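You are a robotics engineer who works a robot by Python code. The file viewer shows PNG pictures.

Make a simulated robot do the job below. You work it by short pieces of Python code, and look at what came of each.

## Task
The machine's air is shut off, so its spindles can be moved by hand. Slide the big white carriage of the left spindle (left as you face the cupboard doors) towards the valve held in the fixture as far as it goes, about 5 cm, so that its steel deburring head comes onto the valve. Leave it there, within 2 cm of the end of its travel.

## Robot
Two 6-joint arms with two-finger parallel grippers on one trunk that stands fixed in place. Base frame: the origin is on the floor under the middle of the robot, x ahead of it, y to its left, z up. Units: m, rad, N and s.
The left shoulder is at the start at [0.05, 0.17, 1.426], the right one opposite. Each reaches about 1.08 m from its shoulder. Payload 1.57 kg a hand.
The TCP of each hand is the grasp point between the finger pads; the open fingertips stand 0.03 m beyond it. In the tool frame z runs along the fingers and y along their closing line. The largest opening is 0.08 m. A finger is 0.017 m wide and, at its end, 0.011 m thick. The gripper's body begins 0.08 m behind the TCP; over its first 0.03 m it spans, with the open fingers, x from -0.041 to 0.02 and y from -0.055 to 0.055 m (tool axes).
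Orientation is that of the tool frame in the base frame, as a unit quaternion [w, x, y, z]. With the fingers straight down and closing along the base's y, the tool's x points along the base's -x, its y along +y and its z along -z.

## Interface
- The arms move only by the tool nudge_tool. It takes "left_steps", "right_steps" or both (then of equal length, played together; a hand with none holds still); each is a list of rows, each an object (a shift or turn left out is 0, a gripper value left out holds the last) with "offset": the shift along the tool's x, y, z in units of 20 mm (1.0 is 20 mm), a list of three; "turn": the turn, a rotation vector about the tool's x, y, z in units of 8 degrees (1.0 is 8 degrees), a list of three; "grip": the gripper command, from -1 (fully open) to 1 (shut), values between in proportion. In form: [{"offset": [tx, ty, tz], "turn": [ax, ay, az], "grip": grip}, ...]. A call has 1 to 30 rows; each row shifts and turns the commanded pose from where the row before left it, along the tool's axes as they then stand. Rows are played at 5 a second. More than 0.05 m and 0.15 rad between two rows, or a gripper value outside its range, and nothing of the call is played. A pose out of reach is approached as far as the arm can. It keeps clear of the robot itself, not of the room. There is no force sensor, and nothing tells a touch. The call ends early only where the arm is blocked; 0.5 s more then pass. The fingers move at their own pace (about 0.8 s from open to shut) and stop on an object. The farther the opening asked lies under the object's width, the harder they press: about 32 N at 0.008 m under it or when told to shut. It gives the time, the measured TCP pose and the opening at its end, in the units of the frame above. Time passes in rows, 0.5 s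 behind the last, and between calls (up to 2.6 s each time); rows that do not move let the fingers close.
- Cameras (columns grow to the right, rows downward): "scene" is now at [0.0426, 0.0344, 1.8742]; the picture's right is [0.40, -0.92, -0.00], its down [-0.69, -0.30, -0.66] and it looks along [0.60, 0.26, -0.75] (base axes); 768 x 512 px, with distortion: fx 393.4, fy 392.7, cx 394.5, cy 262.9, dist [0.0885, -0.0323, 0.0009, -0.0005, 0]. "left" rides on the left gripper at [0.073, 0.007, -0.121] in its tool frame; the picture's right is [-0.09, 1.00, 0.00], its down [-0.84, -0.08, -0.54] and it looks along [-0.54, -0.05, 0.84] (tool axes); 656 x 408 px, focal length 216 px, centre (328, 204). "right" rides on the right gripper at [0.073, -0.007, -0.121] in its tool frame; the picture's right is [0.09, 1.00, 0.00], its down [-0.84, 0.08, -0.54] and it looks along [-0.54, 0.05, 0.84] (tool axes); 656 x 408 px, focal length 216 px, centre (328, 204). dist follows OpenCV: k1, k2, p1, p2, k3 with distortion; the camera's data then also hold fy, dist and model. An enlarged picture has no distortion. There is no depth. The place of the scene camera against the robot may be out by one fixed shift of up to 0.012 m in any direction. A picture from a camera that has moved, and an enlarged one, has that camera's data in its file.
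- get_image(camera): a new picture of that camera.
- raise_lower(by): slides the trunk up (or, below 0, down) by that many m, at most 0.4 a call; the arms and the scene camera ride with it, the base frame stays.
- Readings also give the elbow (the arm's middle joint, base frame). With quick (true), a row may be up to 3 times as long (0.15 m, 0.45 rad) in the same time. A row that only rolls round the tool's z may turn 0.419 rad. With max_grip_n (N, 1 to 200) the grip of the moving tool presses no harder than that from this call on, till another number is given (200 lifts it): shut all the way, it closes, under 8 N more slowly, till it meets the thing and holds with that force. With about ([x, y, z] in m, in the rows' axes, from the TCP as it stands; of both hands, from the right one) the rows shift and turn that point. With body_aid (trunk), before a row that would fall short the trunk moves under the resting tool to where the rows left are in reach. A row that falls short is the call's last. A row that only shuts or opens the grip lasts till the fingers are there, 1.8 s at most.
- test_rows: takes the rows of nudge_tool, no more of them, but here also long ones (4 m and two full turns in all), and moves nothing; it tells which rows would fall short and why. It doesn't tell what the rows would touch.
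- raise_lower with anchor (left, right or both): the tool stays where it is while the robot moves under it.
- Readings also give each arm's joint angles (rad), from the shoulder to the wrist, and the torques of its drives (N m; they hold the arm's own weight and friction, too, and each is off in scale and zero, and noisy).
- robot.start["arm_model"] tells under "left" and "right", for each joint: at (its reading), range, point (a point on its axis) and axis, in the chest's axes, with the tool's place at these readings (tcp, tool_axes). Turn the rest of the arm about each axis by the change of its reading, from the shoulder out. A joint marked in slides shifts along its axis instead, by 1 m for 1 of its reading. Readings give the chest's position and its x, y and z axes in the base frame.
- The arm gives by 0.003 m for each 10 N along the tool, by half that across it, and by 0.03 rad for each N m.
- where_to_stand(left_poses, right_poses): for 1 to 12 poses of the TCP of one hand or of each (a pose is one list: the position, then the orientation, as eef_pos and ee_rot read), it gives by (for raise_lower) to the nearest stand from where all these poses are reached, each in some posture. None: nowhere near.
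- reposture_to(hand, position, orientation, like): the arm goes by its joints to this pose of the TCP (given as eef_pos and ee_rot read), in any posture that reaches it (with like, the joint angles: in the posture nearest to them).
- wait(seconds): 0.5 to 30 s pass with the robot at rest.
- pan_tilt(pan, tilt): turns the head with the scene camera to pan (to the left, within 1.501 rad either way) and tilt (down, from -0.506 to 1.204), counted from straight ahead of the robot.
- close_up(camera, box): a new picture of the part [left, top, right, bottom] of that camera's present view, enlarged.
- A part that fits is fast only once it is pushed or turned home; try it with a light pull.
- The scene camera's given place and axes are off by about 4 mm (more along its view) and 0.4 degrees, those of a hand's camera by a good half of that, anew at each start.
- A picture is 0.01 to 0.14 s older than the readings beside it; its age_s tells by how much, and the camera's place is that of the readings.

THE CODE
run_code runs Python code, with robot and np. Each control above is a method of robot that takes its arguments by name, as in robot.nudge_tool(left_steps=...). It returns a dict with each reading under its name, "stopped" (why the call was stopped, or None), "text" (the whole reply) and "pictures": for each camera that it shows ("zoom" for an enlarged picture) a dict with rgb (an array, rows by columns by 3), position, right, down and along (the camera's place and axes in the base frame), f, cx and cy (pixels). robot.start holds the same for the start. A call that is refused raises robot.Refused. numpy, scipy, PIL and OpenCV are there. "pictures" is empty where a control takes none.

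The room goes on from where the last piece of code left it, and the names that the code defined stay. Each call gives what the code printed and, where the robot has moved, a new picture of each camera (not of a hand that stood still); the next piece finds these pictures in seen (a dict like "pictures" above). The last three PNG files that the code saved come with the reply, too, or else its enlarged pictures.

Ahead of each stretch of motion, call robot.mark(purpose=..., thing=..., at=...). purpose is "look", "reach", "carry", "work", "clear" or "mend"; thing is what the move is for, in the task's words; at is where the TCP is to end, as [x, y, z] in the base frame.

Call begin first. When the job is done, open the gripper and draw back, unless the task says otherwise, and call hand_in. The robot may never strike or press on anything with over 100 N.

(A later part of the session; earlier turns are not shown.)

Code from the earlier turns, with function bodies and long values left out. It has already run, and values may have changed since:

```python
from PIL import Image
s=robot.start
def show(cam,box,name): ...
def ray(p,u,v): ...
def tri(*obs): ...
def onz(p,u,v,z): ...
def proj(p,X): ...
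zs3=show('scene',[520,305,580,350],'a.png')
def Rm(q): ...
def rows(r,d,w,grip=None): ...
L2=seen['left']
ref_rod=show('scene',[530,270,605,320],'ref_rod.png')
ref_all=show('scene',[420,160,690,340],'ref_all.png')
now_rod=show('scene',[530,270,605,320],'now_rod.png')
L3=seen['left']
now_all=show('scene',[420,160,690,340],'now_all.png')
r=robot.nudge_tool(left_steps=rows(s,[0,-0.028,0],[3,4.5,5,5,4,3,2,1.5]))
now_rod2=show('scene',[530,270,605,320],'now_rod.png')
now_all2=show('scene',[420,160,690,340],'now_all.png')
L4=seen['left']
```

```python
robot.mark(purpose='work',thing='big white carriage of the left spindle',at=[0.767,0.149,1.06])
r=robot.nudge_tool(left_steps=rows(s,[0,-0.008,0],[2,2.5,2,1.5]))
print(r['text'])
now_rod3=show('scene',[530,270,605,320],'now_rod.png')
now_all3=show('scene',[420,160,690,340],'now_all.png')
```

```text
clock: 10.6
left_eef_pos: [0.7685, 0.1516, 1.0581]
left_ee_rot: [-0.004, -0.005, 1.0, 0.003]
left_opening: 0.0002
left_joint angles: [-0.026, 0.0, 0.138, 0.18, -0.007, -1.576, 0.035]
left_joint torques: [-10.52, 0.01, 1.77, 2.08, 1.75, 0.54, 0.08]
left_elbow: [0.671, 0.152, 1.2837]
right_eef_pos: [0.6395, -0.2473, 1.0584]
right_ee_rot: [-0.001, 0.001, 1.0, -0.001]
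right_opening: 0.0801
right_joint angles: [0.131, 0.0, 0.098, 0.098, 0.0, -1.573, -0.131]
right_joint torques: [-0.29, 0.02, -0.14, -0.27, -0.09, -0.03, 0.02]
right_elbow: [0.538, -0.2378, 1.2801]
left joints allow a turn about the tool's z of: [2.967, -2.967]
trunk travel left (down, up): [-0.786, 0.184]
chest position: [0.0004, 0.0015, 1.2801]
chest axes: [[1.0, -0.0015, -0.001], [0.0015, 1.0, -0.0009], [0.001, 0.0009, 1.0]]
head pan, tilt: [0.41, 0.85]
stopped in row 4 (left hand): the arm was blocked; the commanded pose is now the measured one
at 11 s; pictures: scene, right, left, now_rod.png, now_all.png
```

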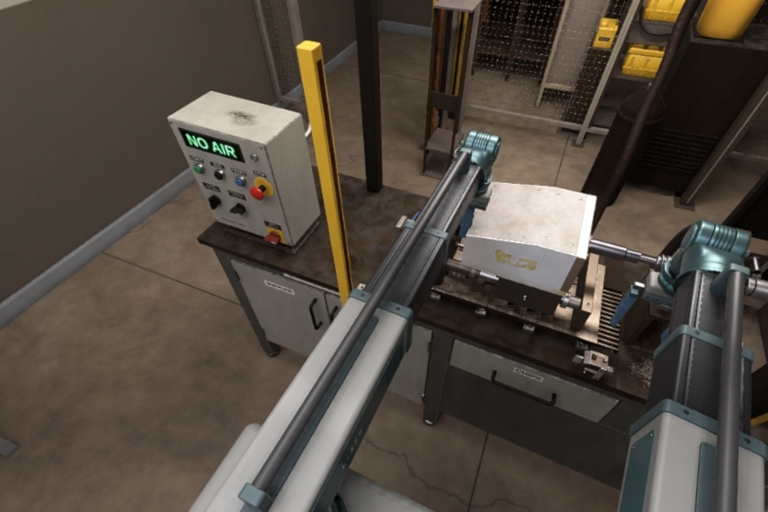

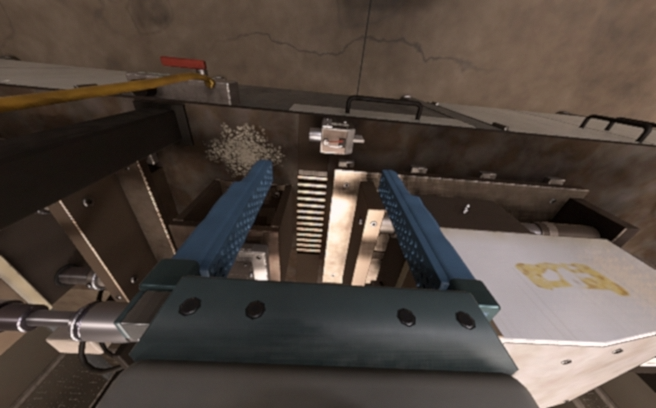

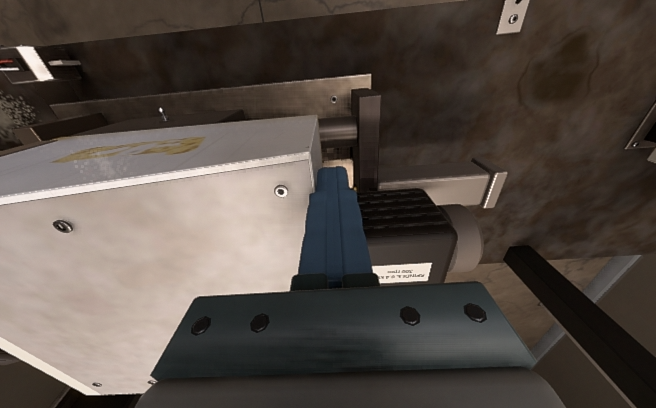

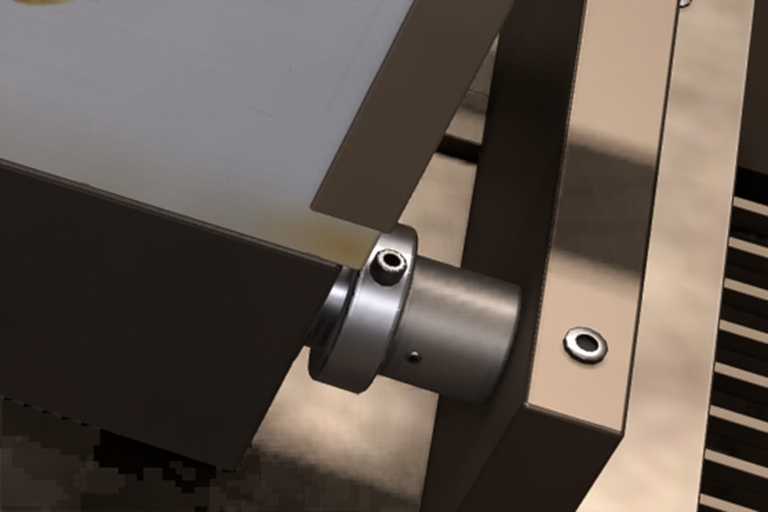

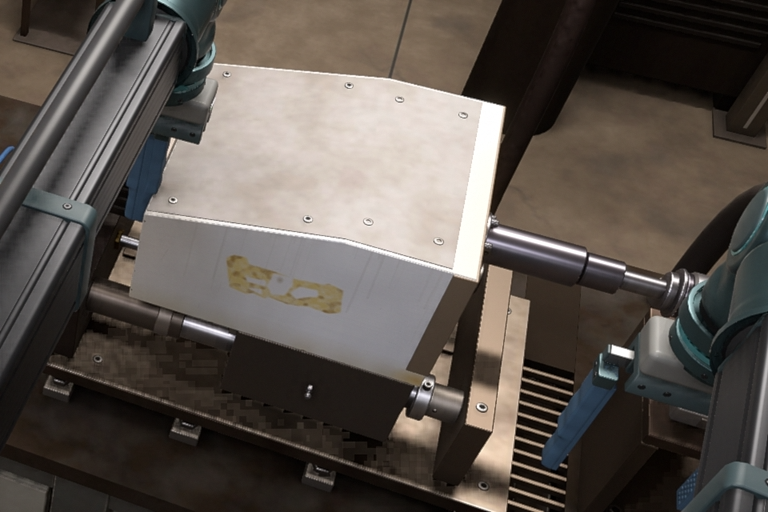

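```python
print('screw now',onz(now_all3,439,241,1.095),'start',onz(ref_all,379,226,1.095))
robot.mark(purpose='clear',thing='big white carriage of the left spindle',at=[0.768,0.222,1.203])
rw=rows(r,[0,0.07,0],[8,16,20,16,10])
for row,g in zip(rw,[1,1,0,-1,-1]): row['grip']=g
r=robot.nudge_tool(left_steps=rw)
print(r['text'])
if r['stopped'] is None:
    r=robot.raise_lower(by=0.145)
    print(r['text'])
e1=show('scene',[520,305,580,350],'a.png')
e2=show('right',[200,130,450,290],'b.png')
e3=show('scene',[400,170,700,420],'c.png')
```

```text
screw now [ 0.7559 -0.0809  1.095 ] start [ 0.7555 -0.0343  1.095 ]
clock: 12.4
left_eef_pos: [0.7667, 0.2187, 1.0583]
left_ee_rot: [-0.004, -0.005, 1.0, 0.006]
left_opening: 0.0801
left_joint angles: [0.065, 0.0, 0.14, 0.18, -0.012, -1.574, -0.056]
left_joint torques: [-0.72, -0.03, -0.07, 0.18, -0.05, -0.03, 0.01]
left_elbow: [0.6685, 0.209, 1.2821]
right_eef_pos: [0.6404, -0.2473, 1.0587]
right_ee_rot: [-0.001, 0.0, 1.0, -0.001]
right_opening: 0.0801
right_joint angles: [0.133, 0.0, 0.098, 0.098, 0.0, -1.571, -0.133]
right_joint torques: [-0.18, 0.03, 0.31, 0.16, -0.02, -0.04, -0.01]
right_elbow: [0.5421, -0.2347, 1.2808]
left joints allow a turn about the tool's z of: [2.967, -2.967]
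trunk travel left (down, up): [-0.786, 0.184]
chest position: [0.0023, 0.0007, 1.28]
chest axes: [[1.0, 0.0, -0.0015], [0.0, 1.0, 0.0], [0.0015, 0.0, 1.0]]
head pan, tilt: [0.41, 0.85]
clock: 14.6
left_eef_pos: [0.7681, 0.2174, 1.2033]
left_ee_rot: [-0.004, -0.005, 1.0, 0.006]
left_opening: 0.0801
left_joint angles: [0.065, 0.0, 0.14, 0.18, -0.012, -1.574, -0.056]
left_joint torques: [-0.61, -0.02, 0.04, 0.13, -0.04, -0.05, 0.01]
left_elbow: [0.668, 0.207, 1.4253]
right_eef_pos: [0.639, -0.2486, 1.2036]
right_ee_rot: [-0.001, 0.0, 1.0, -0.001]
right_opening: 0.0801
right_joint angles: [0.133, 0.0, 0.096, 0.098, 0.0, -1.571, -0.133]
right_joint torques: [0.15, 0.02, 0.11, -0.4, -0.01, -0.04, -0.01]
right_elbow: [0.5366, -0.233, 1.425]
trunk travel left (down, up): [-0.931, 0.039]
chest position: [0.0018, 0.0002, 1.4248]
chest axes: [[1.0, 0.0, -0.0017], [0.0, 1.0, 0.0001], [0.0017, -0.0001, 1.0]]
head pan, tilt: [0.41, 0.85]
at 15 s; pictures: scene, right, left, a.png, b.png, c.png
```

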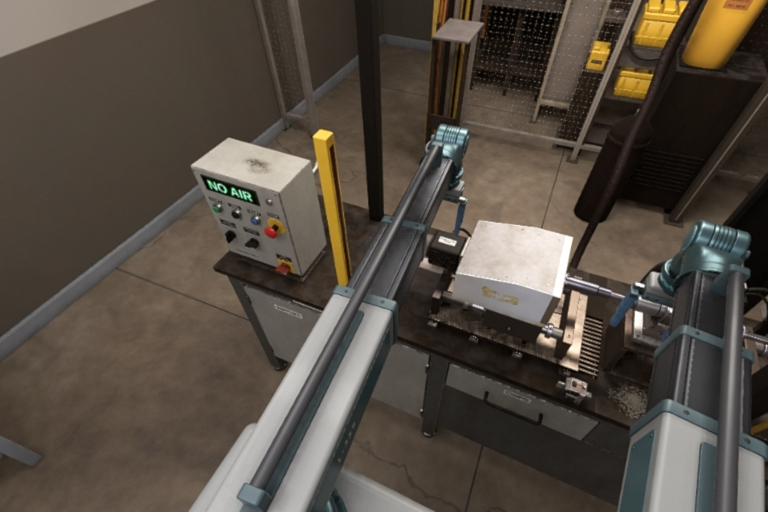

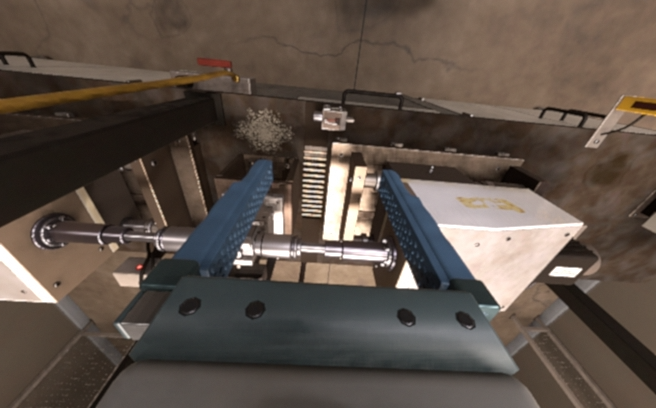

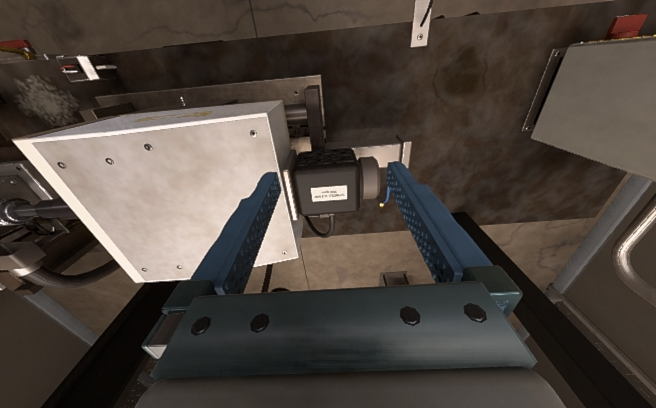

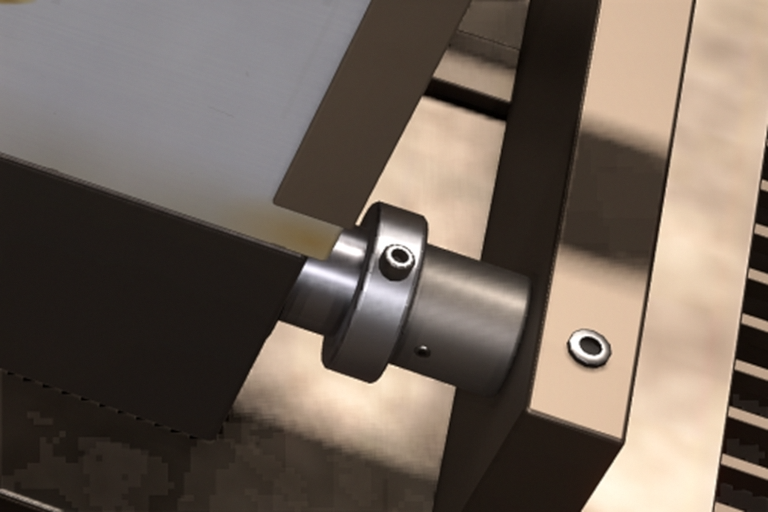

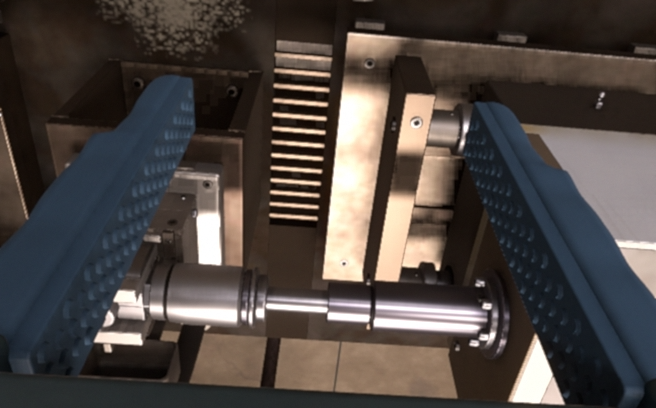

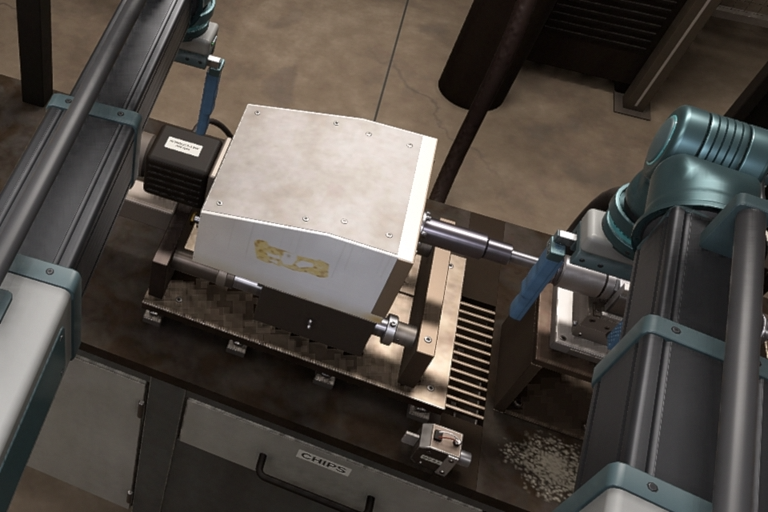

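```python
import cv2
a=onz(zs3,113,150,0.94);b=onz(e1,274,203,0.94)
print('cover corner shift',b-a)
print('screw',onz(seen['left'],252,133,1.0705),'start 0.173')
print('gap',onz(e1,292,290,0.89),onz(e1,352,303,0.89),'start',onz(zs3,132,238,0.89),onz(zs3,352,303,0.89))
r=robot.wait(seconds=5)
e4=show('scene',[520,305,580,350],'a.png')
e5=show('right',[220,220,330,290],'b.png')
g=lambda p:cv2.cvtColor(p['rgb'],cv2.COLOR_RGB2GRAY)
T=g(e1)[150:280,220:350]
print('match',cv2.minMaxLoc(cv2.matchTemplate(g(e4),T,cv2.TM_CCOEFF_NORMED))[3],'expected (220,150)')
```

```text
cover corner shift [ 0.     -0.0389  0.    ]
screw [0.7538 0.1344 1.0705] start 0.173
gap [ 0.7653 -0.1091  0.89  ] [ 0.7675 -0.1236  0.89  ] start [ 0.7649 -0.069   0.89  ] [ 0.7677 -0.1238  0.89  ]
match (220, 150) expected (220,150)
at 20 s; pictures: scene, a.png, b.png
```

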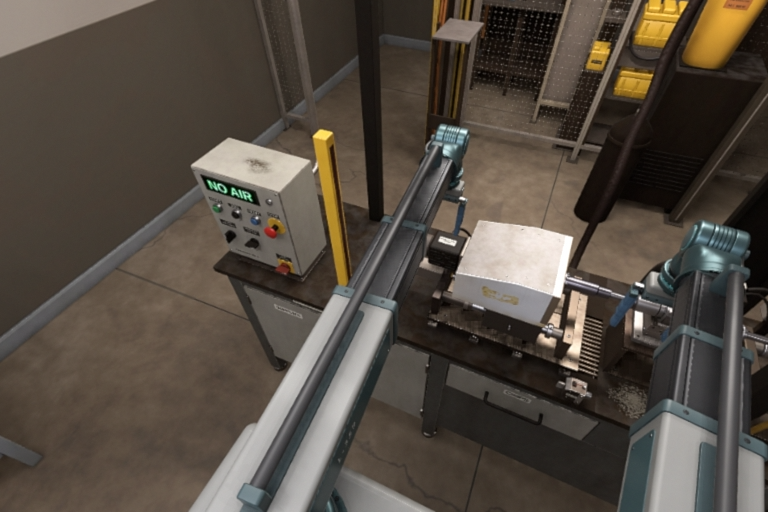

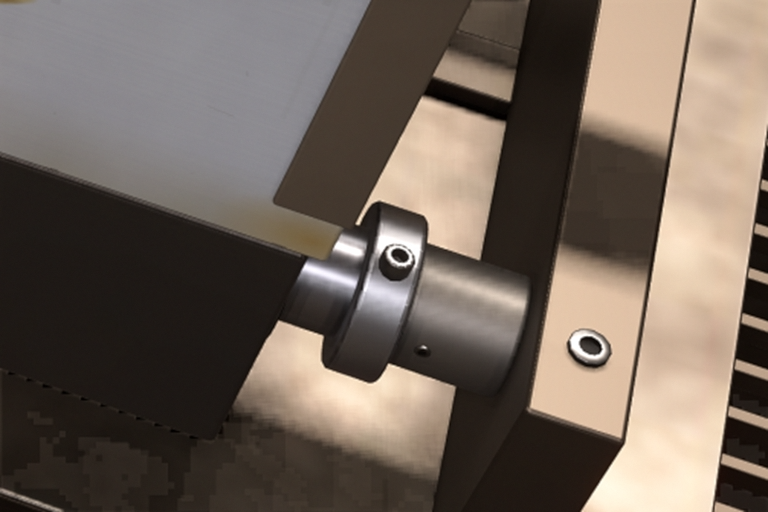

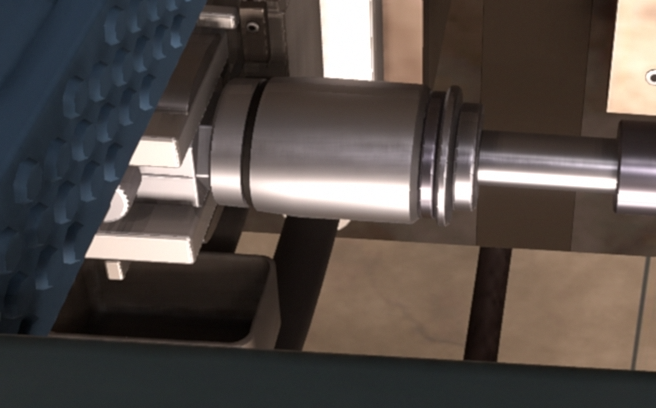

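Request:
hand_in()

```text
Handed in.
```

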